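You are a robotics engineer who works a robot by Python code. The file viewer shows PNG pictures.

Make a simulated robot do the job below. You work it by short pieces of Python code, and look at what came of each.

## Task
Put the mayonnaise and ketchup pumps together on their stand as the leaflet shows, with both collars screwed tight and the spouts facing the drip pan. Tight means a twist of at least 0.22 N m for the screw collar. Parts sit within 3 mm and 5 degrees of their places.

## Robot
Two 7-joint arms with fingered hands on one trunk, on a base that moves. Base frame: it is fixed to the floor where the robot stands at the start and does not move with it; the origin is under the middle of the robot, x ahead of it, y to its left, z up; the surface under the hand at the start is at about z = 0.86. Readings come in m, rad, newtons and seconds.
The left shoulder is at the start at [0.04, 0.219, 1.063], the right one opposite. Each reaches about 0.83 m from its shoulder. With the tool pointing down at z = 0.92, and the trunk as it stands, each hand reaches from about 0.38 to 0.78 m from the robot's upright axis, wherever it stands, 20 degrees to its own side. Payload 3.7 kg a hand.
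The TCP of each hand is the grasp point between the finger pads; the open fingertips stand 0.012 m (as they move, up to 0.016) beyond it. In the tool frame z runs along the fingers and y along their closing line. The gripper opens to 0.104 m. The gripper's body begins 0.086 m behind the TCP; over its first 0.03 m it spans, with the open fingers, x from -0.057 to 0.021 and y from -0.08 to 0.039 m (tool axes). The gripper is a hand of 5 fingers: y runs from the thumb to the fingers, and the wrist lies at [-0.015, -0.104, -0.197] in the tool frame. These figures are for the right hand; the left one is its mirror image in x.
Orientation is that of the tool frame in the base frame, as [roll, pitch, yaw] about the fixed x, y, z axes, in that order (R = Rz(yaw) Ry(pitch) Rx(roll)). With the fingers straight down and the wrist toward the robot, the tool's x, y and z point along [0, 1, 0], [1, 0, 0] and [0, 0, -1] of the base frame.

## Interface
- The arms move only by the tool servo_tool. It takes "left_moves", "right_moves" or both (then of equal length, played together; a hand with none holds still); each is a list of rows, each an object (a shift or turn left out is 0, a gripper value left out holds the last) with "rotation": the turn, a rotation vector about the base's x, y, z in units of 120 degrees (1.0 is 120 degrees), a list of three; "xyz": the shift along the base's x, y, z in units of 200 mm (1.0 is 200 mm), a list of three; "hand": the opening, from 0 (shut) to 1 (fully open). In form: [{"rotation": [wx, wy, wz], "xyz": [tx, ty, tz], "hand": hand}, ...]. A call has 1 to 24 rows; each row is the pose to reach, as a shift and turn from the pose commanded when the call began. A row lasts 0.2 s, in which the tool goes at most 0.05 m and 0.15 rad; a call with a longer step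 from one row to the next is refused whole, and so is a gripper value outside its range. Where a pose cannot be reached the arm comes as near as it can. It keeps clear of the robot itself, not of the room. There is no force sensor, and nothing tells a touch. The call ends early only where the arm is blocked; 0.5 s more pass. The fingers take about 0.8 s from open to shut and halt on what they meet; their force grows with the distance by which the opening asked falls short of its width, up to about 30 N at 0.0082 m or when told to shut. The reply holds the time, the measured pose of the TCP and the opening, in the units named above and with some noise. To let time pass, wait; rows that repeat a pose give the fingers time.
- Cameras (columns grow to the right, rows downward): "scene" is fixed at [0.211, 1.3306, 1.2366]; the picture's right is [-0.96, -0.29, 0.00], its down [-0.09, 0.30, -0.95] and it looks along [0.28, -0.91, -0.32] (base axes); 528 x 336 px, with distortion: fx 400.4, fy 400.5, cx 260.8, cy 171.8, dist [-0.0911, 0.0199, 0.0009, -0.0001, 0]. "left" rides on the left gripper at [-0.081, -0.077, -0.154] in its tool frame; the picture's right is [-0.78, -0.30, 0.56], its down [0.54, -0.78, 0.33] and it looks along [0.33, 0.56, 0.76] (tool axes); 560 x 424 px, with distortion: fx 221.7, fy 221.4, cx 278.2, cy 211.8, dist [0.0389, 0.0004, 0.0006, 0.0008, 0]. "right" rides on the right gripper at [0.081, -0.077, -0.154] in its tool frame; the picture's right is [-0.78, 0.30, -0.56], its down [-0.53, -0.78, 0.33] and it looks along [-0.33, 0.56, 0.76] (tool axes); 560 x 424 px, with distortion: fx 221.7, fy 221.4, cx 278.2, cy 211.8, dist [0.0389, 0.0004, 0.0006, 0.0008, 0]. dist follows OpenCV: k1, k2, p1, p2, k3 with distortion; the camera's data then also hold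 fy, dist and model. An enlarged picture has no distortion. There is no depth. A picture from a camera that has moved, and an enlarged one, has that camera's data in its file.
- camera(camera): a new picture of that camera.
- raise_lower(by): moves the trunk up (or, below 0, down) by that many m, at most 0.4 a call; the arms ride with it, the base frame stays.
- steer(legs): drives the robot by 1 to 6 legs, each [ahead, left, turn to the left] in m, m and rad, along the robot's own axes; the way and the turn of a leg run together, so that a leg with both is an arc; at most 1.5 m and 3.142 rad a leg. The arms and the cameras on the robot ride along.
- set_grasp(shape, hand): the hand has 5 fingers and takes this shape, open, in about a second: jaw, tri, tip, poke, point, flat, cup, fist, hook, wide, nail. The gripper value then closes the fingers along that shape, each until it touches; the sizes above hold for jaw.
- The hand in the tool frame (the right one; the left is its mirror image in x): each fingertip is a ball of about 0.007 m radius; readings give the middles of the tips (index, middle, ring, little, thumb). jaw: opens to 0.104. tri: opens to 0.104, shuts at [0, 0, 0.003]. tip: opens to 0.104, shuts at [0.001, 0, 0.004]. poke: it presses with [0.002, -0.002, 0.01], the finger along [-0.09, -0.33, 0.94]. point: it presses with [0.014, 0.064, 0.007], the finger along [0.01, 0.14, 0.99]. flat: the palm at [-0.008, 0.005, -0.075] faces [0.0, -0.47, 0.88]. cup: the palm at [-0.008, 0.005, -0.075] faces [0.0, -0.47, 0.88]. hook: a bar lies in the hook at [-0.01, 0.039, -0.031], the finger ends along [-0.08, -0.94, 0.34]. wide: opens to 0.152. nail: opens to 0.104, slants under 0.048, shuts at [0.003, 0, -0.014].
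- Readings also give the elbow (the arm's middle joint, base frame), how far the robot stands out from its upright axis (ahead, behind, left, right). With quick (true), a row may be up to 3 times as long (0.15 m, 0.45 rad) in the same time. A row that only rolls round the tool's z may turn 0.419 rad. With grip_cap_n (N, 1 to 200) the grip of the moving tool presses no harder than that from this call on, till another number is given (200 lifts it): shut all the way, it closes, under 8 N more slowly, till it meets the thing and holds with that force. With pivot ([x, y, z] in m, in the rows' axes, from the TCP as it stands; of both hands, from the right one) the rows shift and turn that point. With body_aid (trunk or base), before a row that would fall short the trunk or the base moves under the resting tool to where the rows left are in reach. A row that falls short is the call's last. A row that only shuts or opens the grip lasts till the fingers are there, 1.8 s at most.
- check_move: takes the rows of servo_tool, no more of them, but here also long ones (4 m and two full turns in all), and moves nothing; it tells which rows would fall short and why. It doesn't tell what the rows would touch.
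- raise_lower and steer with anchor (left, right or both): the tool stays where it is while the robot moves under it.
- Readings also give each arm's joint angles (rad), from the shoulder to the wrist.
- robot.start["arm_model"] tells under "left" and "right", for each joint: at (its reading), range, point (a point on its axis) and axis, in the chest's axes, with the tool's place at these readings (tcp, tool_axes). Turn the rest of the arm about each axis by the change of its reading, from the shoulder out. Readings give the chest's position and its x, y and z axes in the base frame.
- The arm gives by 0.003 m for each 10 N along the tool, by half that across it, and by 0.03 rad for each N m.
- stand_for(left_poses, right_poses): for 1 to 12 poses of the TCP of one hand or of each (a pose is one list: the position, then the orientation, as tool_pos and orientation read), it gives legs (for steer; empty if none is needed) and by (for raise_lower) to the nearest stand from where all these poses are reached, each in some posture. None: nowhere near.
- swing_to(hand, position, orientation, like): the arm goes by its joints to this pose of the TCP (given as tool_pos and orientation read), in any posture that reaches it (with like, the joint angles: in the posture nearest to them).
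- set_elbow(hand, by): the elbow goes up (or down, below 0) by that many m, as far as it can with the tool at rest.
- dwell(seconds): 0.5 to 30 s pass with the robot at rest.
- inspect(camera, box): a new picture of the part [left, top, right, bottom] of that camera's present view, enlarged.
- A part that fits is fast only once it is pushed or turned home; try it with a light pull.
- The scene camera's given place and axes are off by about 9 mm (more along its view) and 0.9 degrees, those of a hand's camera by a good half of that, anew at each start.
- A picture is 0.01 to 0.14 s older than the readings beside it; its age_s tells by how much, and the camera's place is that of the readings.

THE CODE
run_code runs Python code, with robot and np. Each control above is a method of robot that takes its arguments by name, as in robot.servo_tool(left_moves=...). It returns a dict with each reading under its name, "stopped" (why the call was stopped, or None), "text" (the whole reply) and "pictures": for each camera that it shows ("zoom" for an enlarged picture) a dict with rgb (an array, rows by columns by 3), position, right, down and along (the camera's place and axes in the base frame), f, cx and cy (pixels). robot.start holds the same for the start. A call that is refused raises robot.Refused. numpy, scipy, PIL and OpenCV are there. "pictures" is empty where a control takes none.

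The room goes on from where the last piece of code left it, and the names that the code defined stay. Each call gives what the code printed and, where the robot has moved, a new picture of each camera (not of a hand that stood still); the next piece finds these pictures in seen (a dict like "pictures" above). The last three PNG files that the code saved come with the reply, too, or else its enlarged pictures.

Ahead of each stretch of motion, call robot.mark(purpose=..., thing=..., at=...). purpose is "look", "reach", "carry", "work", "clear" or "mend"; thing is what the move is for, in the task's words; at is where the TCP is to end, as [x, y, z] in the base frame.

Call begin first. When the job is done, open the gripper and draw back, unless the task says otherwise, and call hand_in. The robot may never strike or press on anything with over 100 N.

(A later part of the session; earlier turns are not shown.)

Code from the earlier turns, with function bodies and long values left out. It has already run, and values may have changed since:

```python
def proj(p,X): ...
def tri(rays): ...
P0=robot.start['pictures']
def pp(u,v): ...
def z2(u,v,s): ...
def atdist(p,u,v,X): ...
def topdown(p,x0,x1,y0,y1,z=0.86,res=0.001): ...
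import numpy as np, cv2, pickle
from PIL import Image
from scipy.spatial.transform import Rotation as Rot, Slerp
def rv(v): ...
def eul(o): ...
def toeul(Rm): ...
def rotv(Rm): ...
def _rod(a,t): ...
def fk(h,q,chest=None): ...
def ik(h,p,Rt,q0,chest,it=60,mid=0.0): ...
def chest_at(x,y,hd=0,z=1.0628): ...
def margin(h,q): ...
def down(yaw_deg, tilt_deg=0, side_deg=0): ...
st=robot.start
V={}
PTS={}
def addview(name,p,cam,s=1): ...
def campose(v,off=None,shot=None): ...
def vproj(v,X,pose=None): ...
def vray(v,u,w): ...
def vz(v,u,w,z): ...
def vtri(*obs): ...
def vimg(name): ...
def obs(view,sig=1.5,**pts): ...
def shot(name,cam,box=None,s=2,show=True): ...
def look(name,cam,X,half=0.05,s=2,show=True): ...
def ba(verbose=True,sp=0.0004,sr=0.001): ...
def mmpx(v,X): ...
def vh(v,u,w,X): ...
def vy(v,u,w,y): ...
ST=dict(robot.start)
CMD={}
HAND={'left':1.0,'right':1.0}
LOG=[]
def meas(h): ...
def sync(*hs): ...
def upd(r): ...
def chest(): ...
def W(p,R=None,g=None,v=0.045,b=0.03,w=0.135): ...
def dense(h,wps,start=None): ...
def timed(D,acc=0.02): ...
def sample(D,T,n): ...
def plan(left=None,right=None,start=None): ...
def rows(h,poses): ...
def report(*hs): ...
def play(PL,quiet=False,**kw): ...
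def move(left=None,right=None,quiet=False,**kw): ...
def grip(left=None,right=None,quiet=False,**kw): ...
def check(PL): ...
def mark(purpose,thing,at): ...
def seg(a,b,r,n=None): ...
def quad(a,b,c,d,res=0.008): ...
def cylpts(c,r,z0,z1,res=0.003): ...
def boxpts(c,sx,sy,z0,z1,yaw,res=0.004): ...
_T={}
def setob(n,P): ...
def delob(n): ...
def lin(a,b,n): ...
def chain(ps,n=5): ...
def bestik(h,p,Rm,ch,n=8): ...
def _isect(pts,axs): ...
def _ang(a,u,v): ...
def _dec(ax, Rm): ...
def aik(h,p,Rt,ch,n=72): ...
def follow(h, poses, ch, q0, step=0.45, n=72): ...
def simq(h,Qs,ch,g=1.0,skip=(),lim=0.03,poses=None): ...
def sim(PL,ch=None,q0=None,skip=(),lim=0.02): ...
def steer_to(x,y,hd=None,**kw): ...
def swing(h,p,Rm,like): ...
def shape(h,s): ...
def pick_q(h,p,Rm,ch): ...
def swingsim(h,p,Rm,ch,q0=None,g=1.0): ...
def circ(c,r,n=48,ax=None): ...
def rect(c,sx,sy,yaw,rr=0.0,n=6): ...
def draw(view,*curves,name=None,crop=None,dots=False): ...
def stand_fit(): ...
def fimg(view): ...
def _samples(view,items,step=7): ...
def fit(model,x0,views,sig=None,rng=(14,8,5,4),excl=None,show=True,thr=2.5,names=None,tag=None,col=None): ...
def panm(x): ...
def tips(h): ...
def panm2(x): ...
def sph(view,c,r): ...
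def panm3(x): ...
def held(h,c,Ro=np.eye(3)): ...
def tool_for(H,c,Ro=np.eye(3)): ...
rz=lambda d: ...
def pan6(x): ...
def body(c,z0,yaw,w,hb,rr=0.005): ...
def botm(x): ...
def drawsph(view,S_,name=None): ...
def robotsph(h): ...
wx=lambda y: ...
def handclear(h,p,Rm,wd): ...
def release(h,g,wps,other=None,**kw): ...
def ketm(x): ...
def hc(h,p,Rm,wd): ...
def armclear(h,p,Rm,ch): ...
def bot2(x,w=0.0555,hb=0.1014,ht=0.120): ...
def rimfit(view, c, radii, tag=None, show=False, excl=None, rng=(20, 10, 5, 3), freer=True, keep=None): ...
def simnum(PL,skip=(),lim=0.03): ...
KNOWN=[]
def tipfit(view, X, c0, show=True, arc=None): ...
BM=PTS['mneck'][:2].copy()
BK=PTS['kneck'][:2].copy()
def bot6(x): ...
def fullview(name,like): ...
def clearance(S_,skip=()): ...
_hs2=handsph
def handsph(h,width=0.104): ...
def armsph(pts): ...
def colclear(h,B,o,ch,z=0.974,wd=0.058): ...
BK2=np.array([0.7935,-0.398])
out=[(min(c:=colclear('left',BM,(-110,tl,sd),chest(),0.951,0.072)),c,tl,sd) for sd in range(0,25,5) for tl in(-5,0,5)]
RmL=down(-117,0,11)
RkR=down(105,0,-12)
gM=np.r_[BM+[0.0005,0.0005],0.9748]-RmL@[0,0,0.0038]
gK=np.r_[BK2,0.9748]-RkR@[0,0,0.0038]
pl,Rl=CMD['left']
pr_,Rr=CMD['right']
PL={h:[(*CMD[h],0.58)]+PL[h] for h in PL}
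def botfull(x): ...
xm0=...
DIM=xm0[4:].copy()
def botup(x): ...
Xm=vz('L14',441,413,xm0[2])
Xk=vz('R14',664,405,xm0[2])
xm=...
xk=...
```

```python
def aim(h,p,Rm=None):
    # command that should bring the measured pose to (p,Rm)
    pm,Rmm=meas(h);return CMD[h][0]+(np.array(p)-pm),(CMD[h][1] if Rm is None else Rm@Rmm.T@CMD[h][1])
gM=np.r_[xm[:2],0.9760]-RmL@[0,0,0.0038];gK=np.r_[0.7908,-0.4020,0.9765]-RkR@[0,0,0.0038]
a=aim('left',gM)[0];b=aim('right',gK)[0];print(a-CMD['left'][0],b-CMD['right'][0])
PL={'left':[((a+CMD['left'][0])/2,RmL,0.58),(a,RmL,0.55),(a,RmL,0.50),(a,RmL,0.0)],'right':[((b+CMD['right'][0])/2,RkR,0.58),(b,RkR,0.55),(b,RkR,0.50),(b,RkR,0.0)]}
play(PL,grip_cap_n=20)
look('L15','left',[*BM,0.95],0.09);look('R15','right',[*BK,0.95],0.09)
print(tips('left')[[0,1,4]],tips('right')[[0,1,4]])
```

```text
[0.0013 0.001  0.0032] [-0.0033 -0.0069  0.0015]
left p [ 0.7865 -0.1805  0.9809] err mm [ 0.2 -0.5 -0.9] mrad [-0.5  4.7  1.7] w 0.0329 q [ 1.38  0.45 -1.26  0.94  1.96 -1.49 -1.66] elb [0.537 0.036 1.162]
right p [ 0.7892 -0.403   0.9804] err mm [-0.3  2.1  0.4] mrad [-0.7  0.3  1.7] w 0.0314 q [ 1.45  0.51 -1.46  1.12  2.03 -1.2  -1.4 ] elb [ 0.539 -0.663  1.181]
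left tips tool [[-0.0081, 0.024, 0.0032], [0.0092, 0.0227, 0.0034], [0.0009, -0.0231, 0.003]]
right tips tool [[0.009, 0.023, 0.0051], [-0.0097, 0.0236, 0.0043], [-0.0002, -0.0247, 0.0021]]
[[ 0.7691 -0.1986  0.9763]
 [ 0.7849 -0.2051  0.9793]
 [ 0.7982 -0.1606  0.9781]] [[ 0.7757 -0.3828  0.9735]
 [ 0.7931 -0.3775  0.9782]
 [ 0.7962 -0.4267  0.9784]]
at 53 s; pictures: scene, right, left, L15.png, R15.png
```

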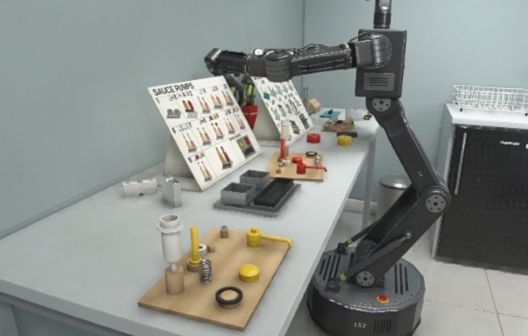

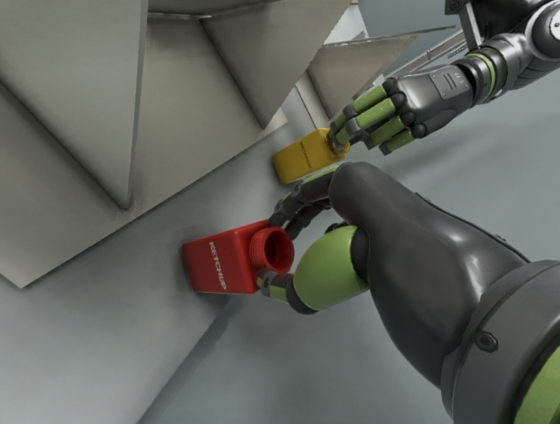

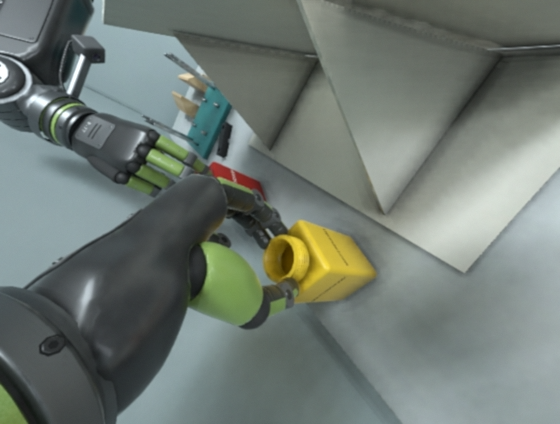

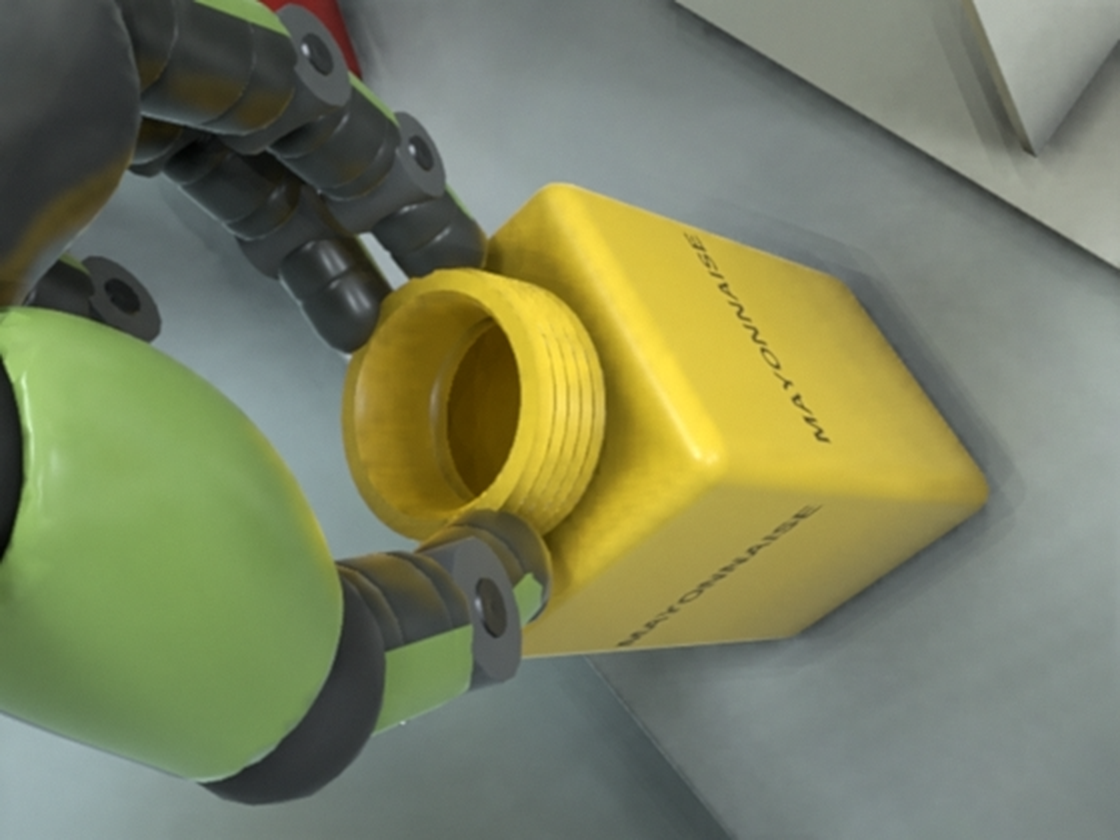

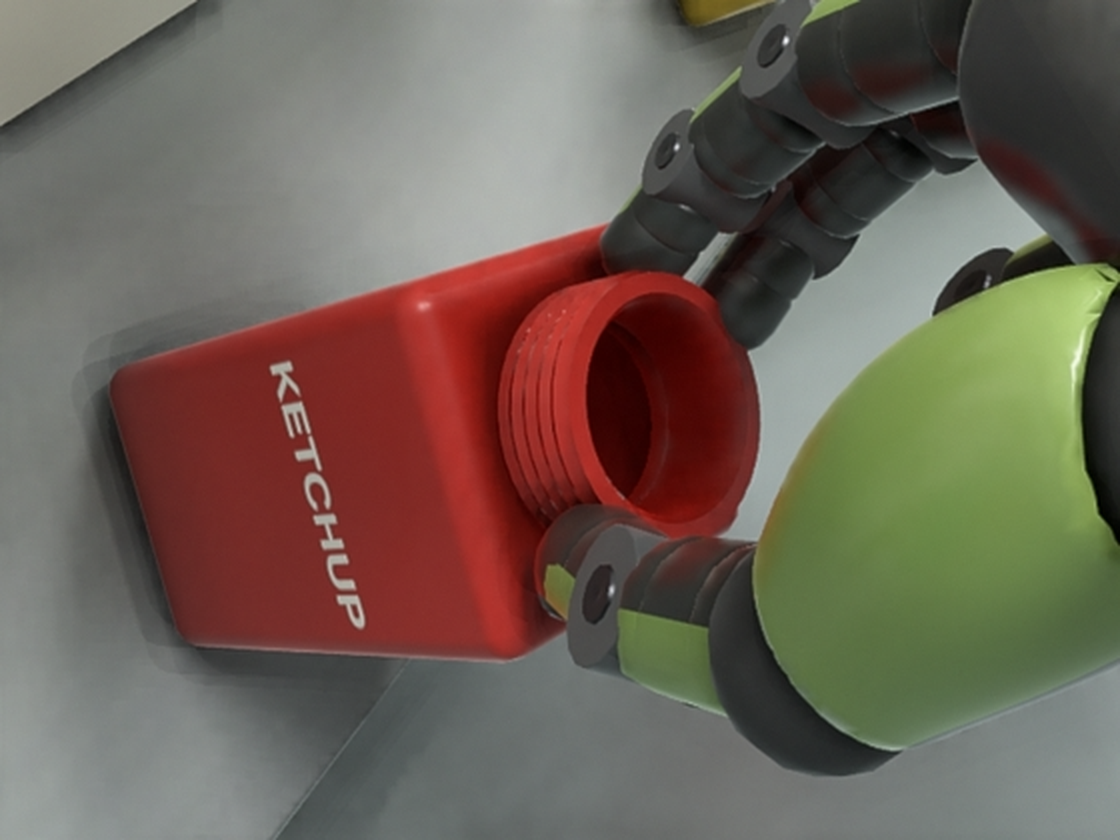

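```python
def botfree(x):
    # x: neck top centre, tilt x, tilt y, yaw
    Rm=rv([x[3],x[4],0])@rv([0,0,x[5]]);T=lambda P:P@Rm.T+x[:3]
    def kb(v,X,u,n):
        nk=vproj(v,T(np.vstack([circ([0,0,0],0.0205,24),circ([0,0,-0.018],0.0205,24)]))).astype(np.float32)
        return cv2.pointPolygonTest(cv2.convexHull(nk),(float(u[0]),float(u[1])),True)<-6
    return [('hull',T(body([0,0],-DIM[1],0,DIM[0],DIM[1]-DIM[2],0.004)),{'keep':kb}),('curve',T(circ([0,0,0],DIM[3]))),('curve',T(circ([0,0,0],DIM[4])))]
sg=[.003,.003,.002,.03,.03,.1]
xm=fit(botfree,np.r_[xm[:3],0,0,xm[3]],['L15'],sig=sg,rng=(12,8,5,3),excl={'L15':[(420,505,560,700)]},tag='mayo',show=False)
xk=fit(botfree,np.r_[xk[:3],0,0,xk[3]],['R15'],sig=sg,rng=(12,8,5,3),excl={'R15':[(530,500,760,700),(595,200,700,280)]},tag='ket',show=False)
botR=lambda x: rv([x[3],x[4],0])@rv([0,0,x[5]])
HM=held('left',xm[:3],botR(xm));HK=held('right',xk[:3],botR(xk));print(HM[0],HK[0])
mark('carry','mayonnaise and ketchup bottles',[0.5226,0.478,0.99])
move(left=[W(CMD['left'][0]+[0,0,0.015],g=0,v=0.006)],right=[W(CMD['right'][0]+[0,0,0.015],g=0,v=0.006)])
def predict(h,H):
    p,Rm=meas(h);return p+Rm@H[0],Rm@H[1]
def botx(c,Ro):
    z=Ro[:,2];t=np.cross([0,0,1],z);t=t/(np.linalg.norm(t)+1e-12)*np.arccos(np.clip(z[2],-1,1));Y=rv(-t)@Ro;return np.r_[c,t[:2],np.arctan2(Y[1,0],Y[0,0])]
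pm=botx(*predict('left',HM));pk=botx(*predict('right',HK))
look('L16','left',pm[:3]-[0,0,0.03],0.09,show=False);look('R16','right',pk[:3]-[0,0,0.03],0.09,show=False)
xm=fit(botfree,pm,['L16'],sig=sg,rng=(12,8,5,3),excl={'L16':[(420,505,560,700)]},tag='mayo');print(xm-pm)
xk=fit(botfree,pk,['R16'],sig=sg,rng=(12,8,5,3),excl={'R16':[(530,500,760,700),(595,200,700,280)]},tag='ket');print(xk-pk)
```

```text
mayo [ 0.7844 -0.1803  0.9818 -0.0091 -0.0119 -0.3556] sd [0.0001 0.0001 0.0002 0.0011 0.0008 0.003 ] n [328] inl 0.93
ket [ 0.7918 -0.4016  0.9818 -0.0255  0.0003 -0.4818] sd [0.0002 0.0002 0.0003 0.0013 0.0015 0.0028] n [240] inl 0.74
[-0.0018  0.0008 -0.0012] [-0.0031  0.0007 -0.0007]
left p [ 0.7852 -0.1795  0.9961] err mm [-1.1  0.5 -0.7] mrad [-0.5  4.7  1.7] w 0.0321 q [ 1.42  0.46 -1.3   0.95  1.99 -1.5  -1.65] elb [0.54  0.033 1.174]
right p [ 0.7889 -0.405   0.9959] err mm [-0.6  0.1  0.9] mrad [-0.7  0.3  1.7] w 0.0305 q [ 1.48  0.51 -1.45  1.13  2.03 -1.22 -1.38] elb [ 0.538 -0.666  1.19 ]
mayo [ 0.7819 -0.177   0.9992 -0.0102 -0.0421 -0.3483] sd [0.0002 0.0003 0.0003 0.0018 0.0012 0.0034] n [231] inl 0.63
[-0.0011  0.0022  0.0022 -0.001  -0.0302  0.0073]
ket [ 0.7918 -0.4036  0.998  -0.0033 -0.005  -0.4956] sd [0.0001 0.0002 0.0002 0.0013 0.0014 0.004 ] n [240] inl 0.84
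[ 0.0003 -0.      0.0007  0.0222 -0.0053 -0.0139]
at 54 s; pictures: scene, right, left, mayo.png, ket.png
```

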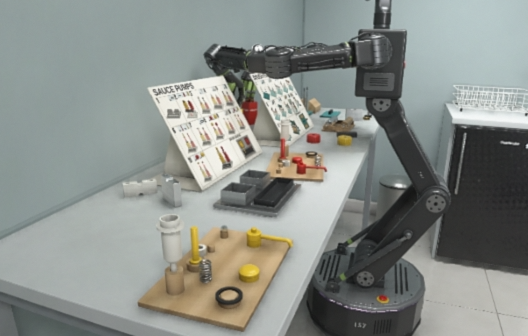

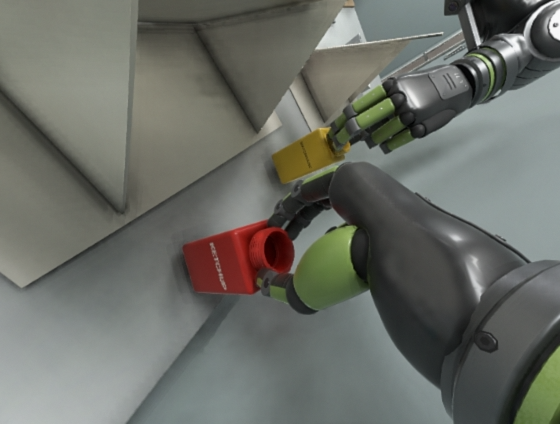

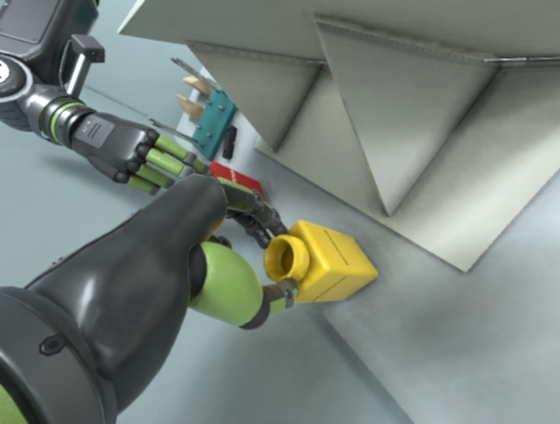

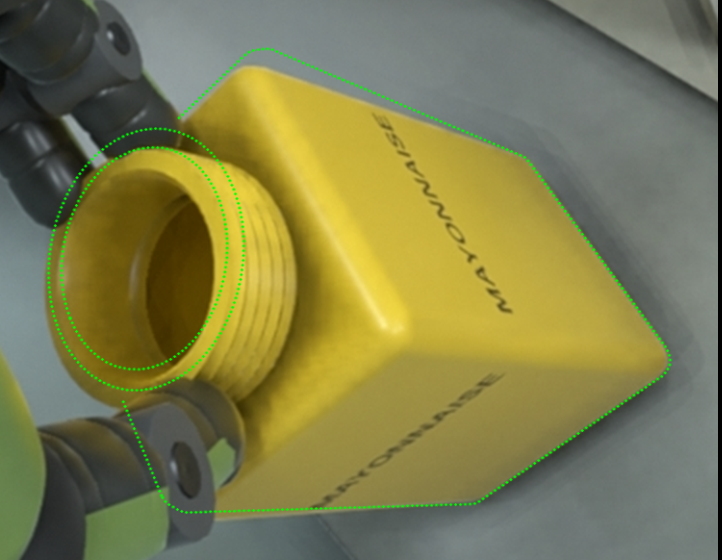

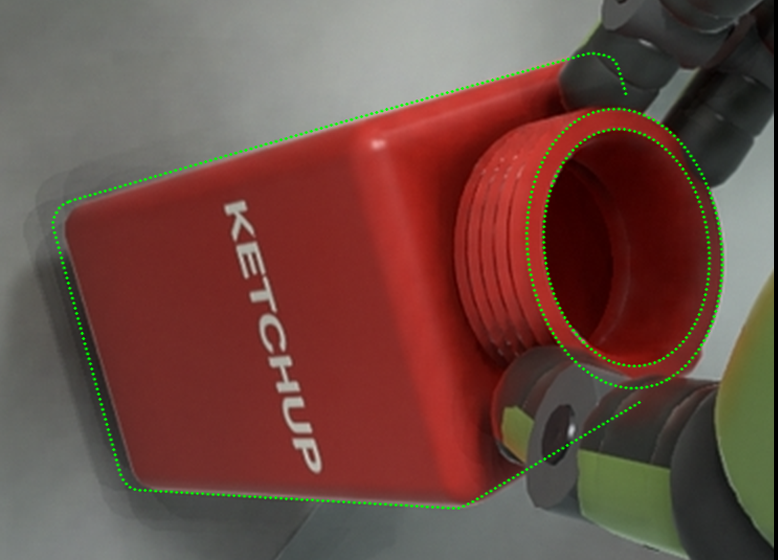

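```python
delob('mbot');delob('kbot')
def heldclear(PL,h,H,pts,skip=()):
    w={}
    for i,(p,Rm,g) in enumerate(PL[h]):
        S_=np.array(pts,float).copy();S_[:,:3]=(S_[:,:3]@H[1].T+H[0])@Rm.T+p
        for n,d in clearance(S_,skip).items():
            if d<w.get(n,(9,))[0]: w[n]=(round(d,3),i)
    print(h,'held',{k:v for k,v in w.items() if v[0]<0.03})
botS=[[a*0.022,b*0.022,z,0.007] for a in(-1,0,1) for b in(-1,0,1) for z in np.linspace(-0.114,-0.02,6)]
pl=CMD['left'][0];pr_=CMD['right'][0]
PL=plan(left=[W(pl+[0,0,0.13],v=0.03,b=0.05),W([0.755,-0.165,1.24],down(-108,0,11),v=0.03,b=0.03),W([0.72,-0.13,1.285],down(-100,0,11),v=0.03)],
        right=[W(pr_+[0,0,0.13],v=0.03,b=0.05),W([0.755,-0.42,1.24],down(85,0,-12),v=0.03,b=0.03),W([0.72,-0.44,1.285],down(65,0,-12),v=0.03)])
simnum(PL);sim(PL);check(PL);heldclear(PL,'left',HM,botS);heldclear(PL,'right',HK,botS)
```

```text
left err 0.0000 [ 1.91  0.62 -1.19  1.1   2.12 -1.76 -1.05] [0.502 0.078 1.308] {('hand', 'wall'): (0.027, 3), ('arm', 'wall'): (0.024, 0)}
right err 0.0000 [ 2.1   0.68 -1.47  1.46  1.94 -1.36 -0.31] [ 0.477 -0.714  1.343] {('hand', 'leaf2'): (0.028, 0), ('hand', 'wall'): (0.023, 0), ('arm', 'wall'): (0.021, 0)}
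left 13 rows margin 0.40 q [ 2.17  0.65 -1.71  1.1   2.46 -1.58 -1.2 ] {}
right 13 rows margin 0.64 q [ 2.28  0.68 -1.75  1.46  2.12 -1.23 -0.38] {}
  arm-arm 0.130 at 0
13 rows: every row is in reach
left held {}
right held {}
at 54 s; pictures: scene
```

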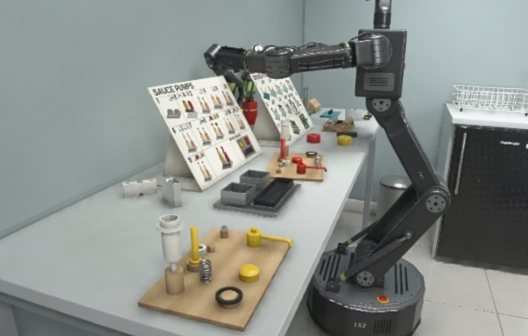

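```python
mark('carry','mayonnaise and ketchup bottles',[0.5226,0.478,0.99])
play(PL)
yel=lambda C:(C[...,0]+C[...,1])/2-C[...,2]
red=lambda C:C[...,0]-(C[...,1]+C[...,2])/2
pm=botx(*predict('left',HM));pk=botx(*predict('right',HK))
look('L17','left',pm[:3]-[0,0,0.03],0.09,show=False);look('R17','right',pk[:3]-[0,0,0.03],0.09,show=False)
draw('L17',*[m[1] for m in botfree(pm)],dots=True);draw('R17',*[m[1] for m in botfree(pk)],dots=True)
print(tips('left')[[0,1,4]],tips('right')[[0,1,4]])
```

```text
left p [ 0.721  -0.1289  1.2839] err mm [ 1.   1.1 -1.1] mrad [-0.2  2.1 -0.6] w 0.0321 q [ 1.91  0.62 -1.18  1.1   2.11 -1.76 -1.05] elb [0.498 0.08  1.306]
right p [ 0.7197 -0.4386  1.2851] err mm [-0.3  1.4  0.1] mrad [0.9 3.4 7.6] w 0.0301 q [ 2.12  0.68 -1.49  1.45  1.97 -1.35 -0.33] elb [ 0.472 -0.713  1.349]
left tips tool [[-0.0081, 0.024, 0.0032], [0.0089, 0.0232, 0.0044], [0.0002, -0.0226, 0.0023]]
right tips tool [[0.009, 0.023, 0.0051], [-0.0082, 0.0224, 0.0043], [-0.0011, -0.0236, 0.0021]]
[[ 0.7096 -0.1513  1.2792]
 [ 0.7264 -0.1534  1.2813]
 [ 0.7256 -0.1068  1.2817]] [[ 0.7222 -0.4145  1.2783]
 [ 0.7371 -0.4219  1.2826]
 [ 0.7113 -0.4607  1.2833]]
at 57 s; pictures: scene, right, left, L17.png, R17.png
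```

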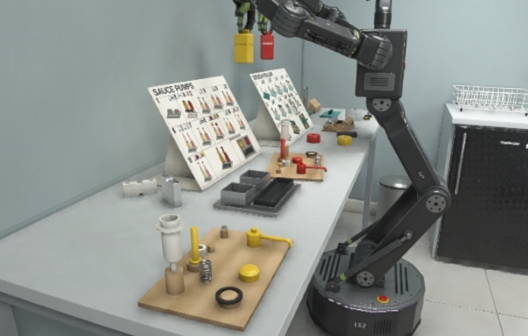

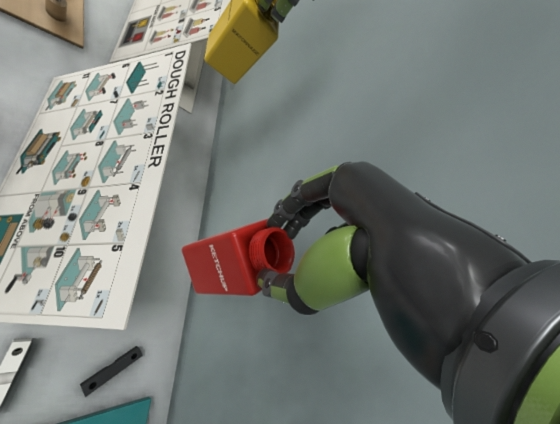

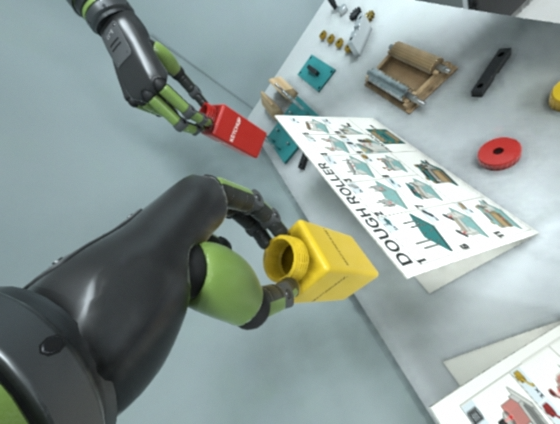

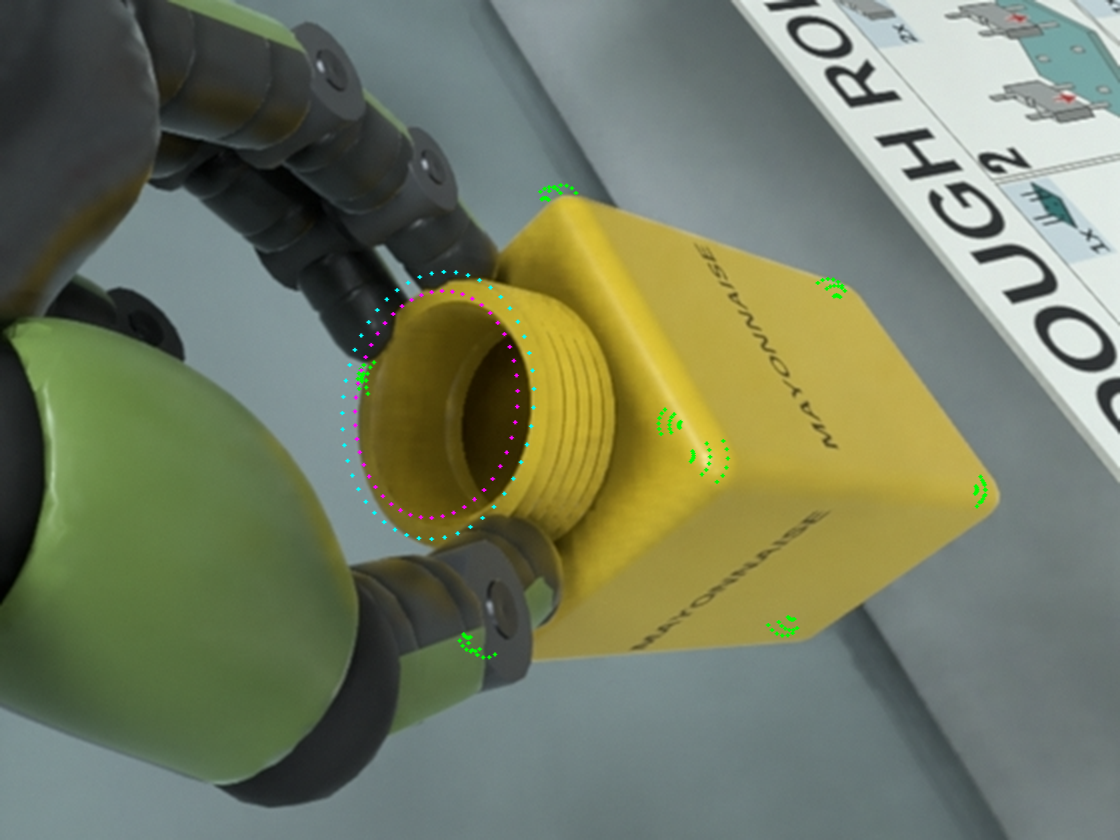

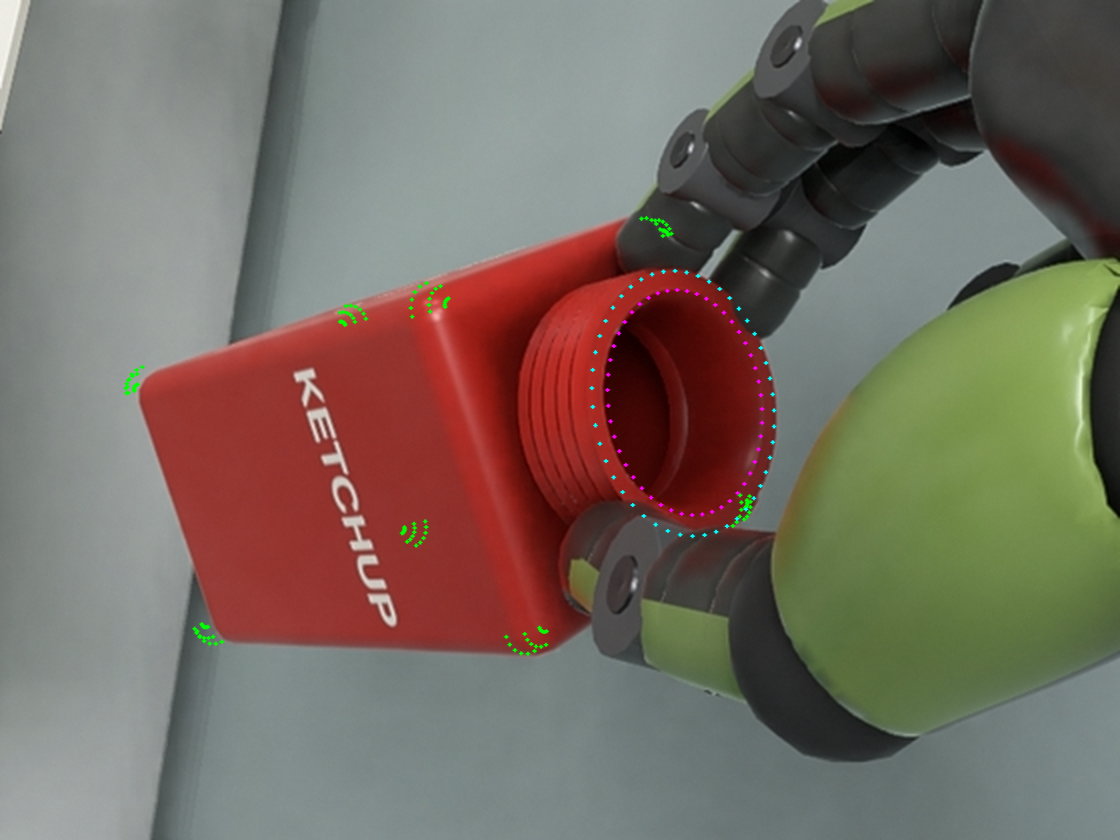

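```python
MOUNT={}
for h in('left','right'):
    v=addview('_m',P0[h],h,1);p=np.array(st[h+'_tool_pos']);Rm=eul(st[h+'_orientation']);MOUNT[h]=(Rm.T@(v['pos']-p),Rm.T@v['R']);print(MOUNT[h][0])
def vtool(view):
    v=V[view];t,Rc=MOUNT[v['cam']];Rm=v['R']@Rc.T;return v['pos']-Rm@t,Rm
for vw,t in (('L15',53),('R15',53),('L16',54),('L17',57),('R17',57),('L14',50),('L12',46),('L11',45),('L4',19.2),('L7',28)):
    l=min(LOG,key=lambda x:abs(x['time']-t));h=V[vw]['cam'];p,Rm=vtool(vw);print(vw,l['time'],np.round((p-l[h+'_tool_pos'])*1000,1),np.round(rotv(Rm@eul(l[h+'_orientation']).T)*1000,1))
mark('carry','mayonnaise and ketchup bottles',[0.5226,0.478,0.99])
r=steer_to(-0.02,0.42,0.0)
```

```text
[-0.0814 -0.0771 -0.1543]
[ 0.0802 -0.0768 -0.1533]
L15 52.7 [-1.7 -1.   1.5] [-0.9  0.6 -1. ]
R15 52.7 [ 0.1 -1.9  0.5] [ 1.  -0.7 -2.3]
L16 53.7 [ 1.7 -0.4  1.2] [-2.8  0.3 -1.1]
L17 56.8 [-0.9 -0.4 -1.5] [ 0.7 -1.7  0.3]
R17 56.8 [-0.4 -0.6  2.6] [ 2.3 -2.  -2.2]
L14 50.2 [ 0.1 -1.4  2. ] [-1.6  1.4 -2.6]
L12 46.0 [-1.1 -3.1  2.4] [-4.   1.4  1.9]
L11 44.9 [-1.1 -1.2  1.8] [-0.5 -0.  -0.8]
L4 19.2 [-0.2 -2.2  0.1] [-3.8 -3.2 -2.3]
L7 28.4 [-1.3 -0.4  1.1] [ 0.5 -3.8 -1.3]
robot [-0.0224, 0.4258, 0.007]
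left p [0.491  0.6078 1.2845] err mm [0. 0. 0.] mrad [0. 0. 0.] w 0.0321 q [ 1.91  0.62 -1.18  1.1   2.11 -1.76 -1.05] elb [0.268 0.818 1.31 ]
right p [0.492  0.2982 1.2858] err mm [0. 0. 0.] mrad [0. 0. 0.] w 0.03 q [ 2.12  0.68 -1.5   1.45  1.96 -1.35 -0.32] elb [0.245 0.026 1.351]
at 61 s; pictures: scene, right, left
```

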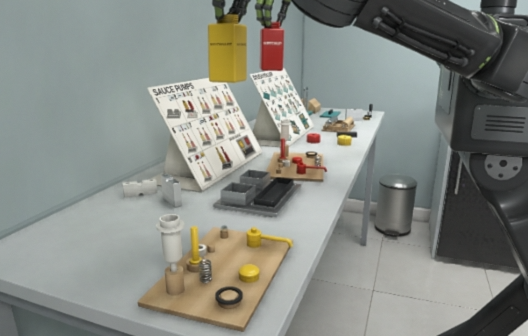

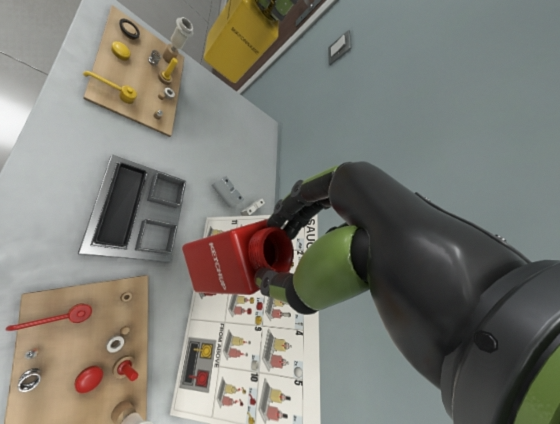

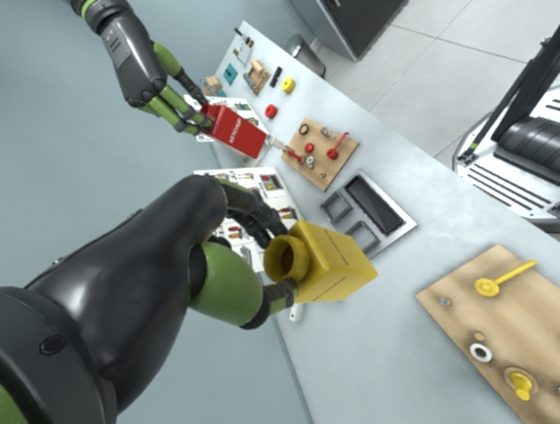

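```python
ALL=[{k:v for k,v in st.items() if k!='pictures'}]+LOG
pairs={'left':{},'right':{}}
for n,v in V.items():
    if v['cam']=='scene' or n.startswith('_'): continue
    h=v['cam'];p,Rm=vtool(n)
    l=min(ALL,key=lambda l:np.linalg.norm(np.array(l[h+'_tool_pos'])-p)+0.2*np.linalg.norm(rotv(eul(l[h+'_orientation'])@Rm.T)))
    v['rd']=(np.array(l[h+'_tool_pos']),eul(l[h+'_orientation']));v['raw']=(v['pos'].copy(),v['R'].copy());pairs[h][v['shot']]=v
for h in pairs:
    t=np.array([v['rd'][1].T@(v['pos']-v['rd'][0]) for v in pairs[h].values()]);Rs=Rot.from_matrix([v['rd'][1].T@v['R'] for v in pairs[h].values()])
    print(h,len(t),t.mean(0),t.std(0)*1000,np.round((Rs*Rs.mean().inv()).as_rotvec().std(0)*1000,1));MOUNT[h]=(t.mean(0),Rs.mean().as_matrix())
Mx=np.diag([-1,1,1.]);print(MOUNT['left'][1],Mx@MOUNT['right'][1]@Mx)
Rm_=Rot.from_matrix([MOUNT['left'][1],Mx@MOUNT['right'][1]@Mx]).mean().as_matrix();tm=(MOUNT['left'][0]+Mx@MOUNT['right'][0])/2;print(tm)
MOUNT={'left':(tm,Rm_),'right':(Mx@tm,Mx@Rm_@Mx)}
def blend(a,b,wp,wr): return a[0]+wp*(b[0]-a[0]),rv(wr*rotv(b[1]@a[1].T))@a[1]
def campose_of(h,P): return P[0]+P[1]@MOUNT[h][0],P[1]@MOUNT[h][1]
for n,v in V.items():
    if 'rd' in v: v['pos'],v['R']=blend(v['raw'],campose_of(v['cam'],v['rd']),0.5,0.5)
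ba(sp=0.0007,sr=0.0016);CM,CK,CF=stand_fit()
for k,X,uv,sg_ in KNOWN: print(k,(uv-vproj(k,X)[0])*0.7/sg_)
```

```text
left 18 [-0.0814 -0.0764 -0.1549] [1.0181 0.9849 0.8551] [1.4 1.  1. ]
right 12 [ 0.0805 -0.0773 -0.1548] [0.975  0.6525 0.9483] [1.4 1.  1.2]
[[-0.7754  0.5358  0.334 ]
 [-0.2967 -0.7762  0.5564]
 [ 0.5574  0.3323  0.7608]] [[-0.7761  0.5345  0.3345]
 [-0.2955 -0.777   0.5559]
 [ 0.557   0.3326  0.761 ]]
[-0.0809 -0.0768 -0.1548]
scene [ 8.   4.1  5.4 10.4 -2.6 -0.1] +- [1.1 0.9 1.2 0.7 0.9 1. ]
left [ 0.1 -4.5  1.2 -1.9  2.9 -4.3] +- [0.4 0.4 0.7 1.1 1.  1. ]
right [  0.1   0.9   3.3 -10.4   3.2   5.2] +- [0.6 0.5 0.8 1.5 1.6 1.2]
  outlier cL fFR [-1.6 -4.5]
  outlier R1a faTL [ 4.7 -1.1]
  outlier R2a mBL [-6.7 -1.3]
  outlier R2c kFR [ 1.  -6.1]
  outlier dlS d2br [ 4.  -2.9]
  outlier L9 rb1 [-5.8 -3.5]
rms px 1.7397746249314001 n 299 shot noise [0.5  0.34 0.25 0.65 0.42 0.82]
mayo cup [0.5233 0.4781 0.9011] ket cup [0.5167 0.3665 0.9012] frame [0.4461 0.4264 0.8763] yaw -3.3351564469615558 dist 0.11185704002079118
L11 [-1.1348  0.5822]
L11 [ 0.65   -0.1539]
R11 [0.9172 0.373 ]
R11 [0.3161 0.6222]
L4 [ 1.0516 -0.4306]
L4 [0.2162 0.1404]
S4t [0.8281 1.1238]
S4t [0.0639 0.2799]
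at 61 s; pictures: none, as the robot has not moved
```

```python
lib9=r'''
NS={'left':0,'right':0};EST={}
def obspose(h):
    p=robot.camera(camera=h)['pictures'][h];Rc=Rot.from_matrix(np.stack([p['right'],p['down'],p['along']],1)).as_matrix()
    Rm=Rc@MOUNT[h][1].T;return blend((np.array(p['position'])-Rm@MOUNT[h][0],Rm),meas(h),0.5,0.5)
def settle(h,free=True):
    o=obspose(h);d=o[0]-CMD[h][0];a=rotv(o[1]@CMD[h][1].T)
    if free and np.linalg.norm(d)<0.003:
        NS[h]+=1;k=max(1/NS[h],0.08);CMD[h]=(CMD[h][0]+k*d,rv(k*a)@CMD[h][1]);EST[h]=blend(CMD[h],o,0.35,0.75)
    else: EST[h]=o
    return d,a
def sync(*hs):
    for h in hs or ('left','right'): NS[h]=1;CMD[h]=EST[h]=obspose(h)
def report(*hs,free=True):
    for h in hs or ('left','right'):
        d,a=settle(h,free);print(h,'p',EST[h][0],'err mm',np.round(d*1000,1),'mrad',np.round(a*1000,1),'w',ST[h+'_width'],'q',np.round(ST[h+'_joint angles'],2))
def play(PL,free=True,**kw):
    n=len(next(iter(PL.values())));k=int(np.ceil(n/24));ed=np.linspace(0,n,k+1).round().astype(int)
    for a,b in zip(ed[:-1],ed[1:]):
        r=upd(robot.servo_tool(**{h+'_moves':rows(h,PL[h][a:b]) for h in PL},**kw))
        if r.get('stopped'):
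            print(r['text']);print({h:(PL[h][b-1][0],meas(h)[0]) for h in PL});sync(*PL);raise RuntimeError('stopped')
        for h in PL: CMD[h]=PL[h][b-1][:2];HAND[h]=PL[h][b-1][2]
    report(*PL,free=free);return r
def move(left=None,right=None,free=True,**kw): return play(plan(left,right),free,**kw)
def shot(name,cam,box=None,s=2,show=True):
    p=robot.camera(camera=cam)['pictures'][cam] if box is None else robot.inspect(camera=cam,box=[int(round(x)) for x in box])['pictures']['zoom']
    v=addview(name,p,cam,s)
    if cam!='scene': v['pos'],v['R']=campose_of(cam,EST[cam]);v['tool']=EST[cam]
    if show: Image.fromarray(vimg(name)).save(name+'.png')
    return v
def held(h,c,Ro=np.eye(3)):
    p,Rm=EST[h];return Rm.T@(np.array(c)-p),Rm.T@Ro
def predict(h,H):
    p,Rm=EST[h];return p+Rm@H[0],Rm@H[1]
def tips(h):
    p,Rm=EST[h];T=np.array(ST[h+'_fingertips']);print(h,'tips tool',T[[0,1,4]].tolist());return T@Rm.T+p
'''
open('lib9.py','w').write(lib9); exec(lib9); sync()
def botsil(x):
    Rm=botR(x);T=lambda P:P@Rm.T+x[:3];return botfree(x)[:1]+[('hull',T(np.vstack([circ([0,0,0],0.0194),circ([0,0,-0.004],0.0194)])),{'keep':lambda v,X,u,n:X[2]>x[2]-0.002 and V[v]['cam']!='scene' and n@(vproj(v,x[:3])[0]-vproj(v,x[:3]-[0,0,0.01])[0])>0})]
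pm=botx(*predict('left',HM));pk=botx(*predict('right',HK))
look('Lm','left',pm[:3]-[0,0,0.03],0.09,show=False);look('Rk','right',pk[:3]-[0,0,0.03],0.09,show=False)
look('Lk','left',pk[:3]-[0,0,0.06],0.09,show=False);look('Rm','right',pm[:3]-[0,0,0.06],0.09,show=False)
look('Sm','scene',pm[:3]-[0,0,0.07],0.09,show=False);look('Sk','scene',pk[:3]-[0,0,0.07],0.09,show=False)
xm=fit(botsil,pm,['Lm','Sm','Rm'],sig=sg,rng=(20,12,6,4),tag='mayo',col=yel,thr=6,excl={'Lm':[(420,505,560,700)]});print(np.degrees(xm[3:]))
xk=fit(botsil,pk,['Rk','Sk','Lk'],sig=sg,rng=(20,12,6,4),tag='ket',col=red,thr=6,excl={'Rk':[(545,500,770,700),(605,200,700,280)]});print(np.degrees(xk[3:]))
```

```text
mayo [ 0.4899  0.6075  1.2842 -0.0007 -0.0112 -0.06  ] sd [0.0001 0.0001 0.0001 0.0012 0.0009 0.0023] n [208, 244, 199] inl 0.58
[-0.0423 -0.6408 -3.4403]
ket [ 0.4927  0.2984  1.2871 -0.0345 -0.0284 -1.1817] sd [0.0001 0.0001 0.0001 0.0016 0.0012 0.0025] n [120, 113, 162] inl 0.54
[ -1.9782  -1.6297 -67.7079]
at 61 s; pictures: mayo.png, ket.png
```

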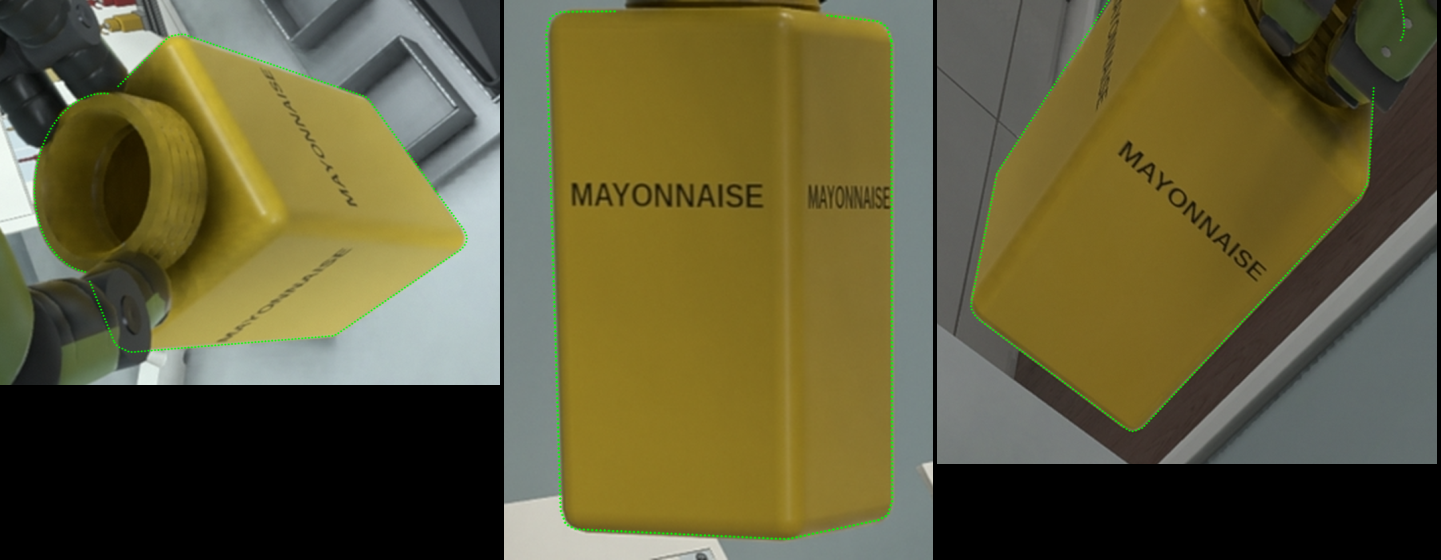

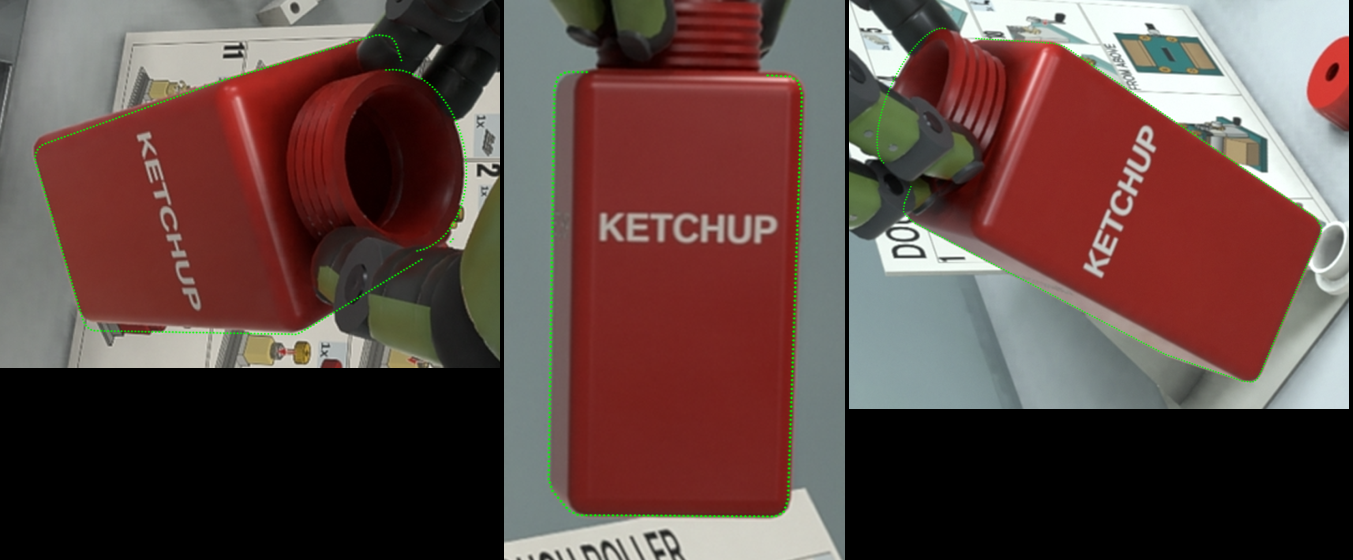

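```python
exk={'Rk':[(545,500,770,700),(605,200,700,280)]}
for vs in (['Rk'],['Sk','Lk'],['Sk']):
    x=fit(botsil,xk,vs,sig=sg,rng=(16,10,6,4),tag='ket',col=red if vs==['Rk'] else None,thr=3,excl=exk,show=False);print(vs,np.degrees(x[3:]))
shot('R18a','right',[70,140,200,275]);shot('R18b','right',[0,265,160,424]);shot('R18c','right',[75,0,205,140])
```

```text
ket [ 0.4942  0.2983  1.2851 -0.0111 -0.0143 -1.1778] sd [0.0003 0.0001 0.0002 0.0015 0.002  0.003 ] n [183] inl 0.92
['Rk'] [ -0.6345  -0.8187 -67.4841]
ket [ 0.494   0.2937  1.286   0.0053 -0.0179 -1.1697] sd [0.0002 0.0007 0.0002 0.0061 0.0019 0.0018] n [184, 266] inl 0.74
['Sk', 'Lk'] [  0.3017  -1.0261 -67.0177]
ket [ 0.4925  0.2981  1.2868 -0.0295 -0.0268 -1.1799] sd [0.0005 0.0018 0.0001 0.0075 0.0026 0.0036] n [187] inl 0.95
['Sk'] [ -1.6915  -1.5353 -67.6027]
at 61 s; pictures: R18a.png, R18b.png, R18c.png
```

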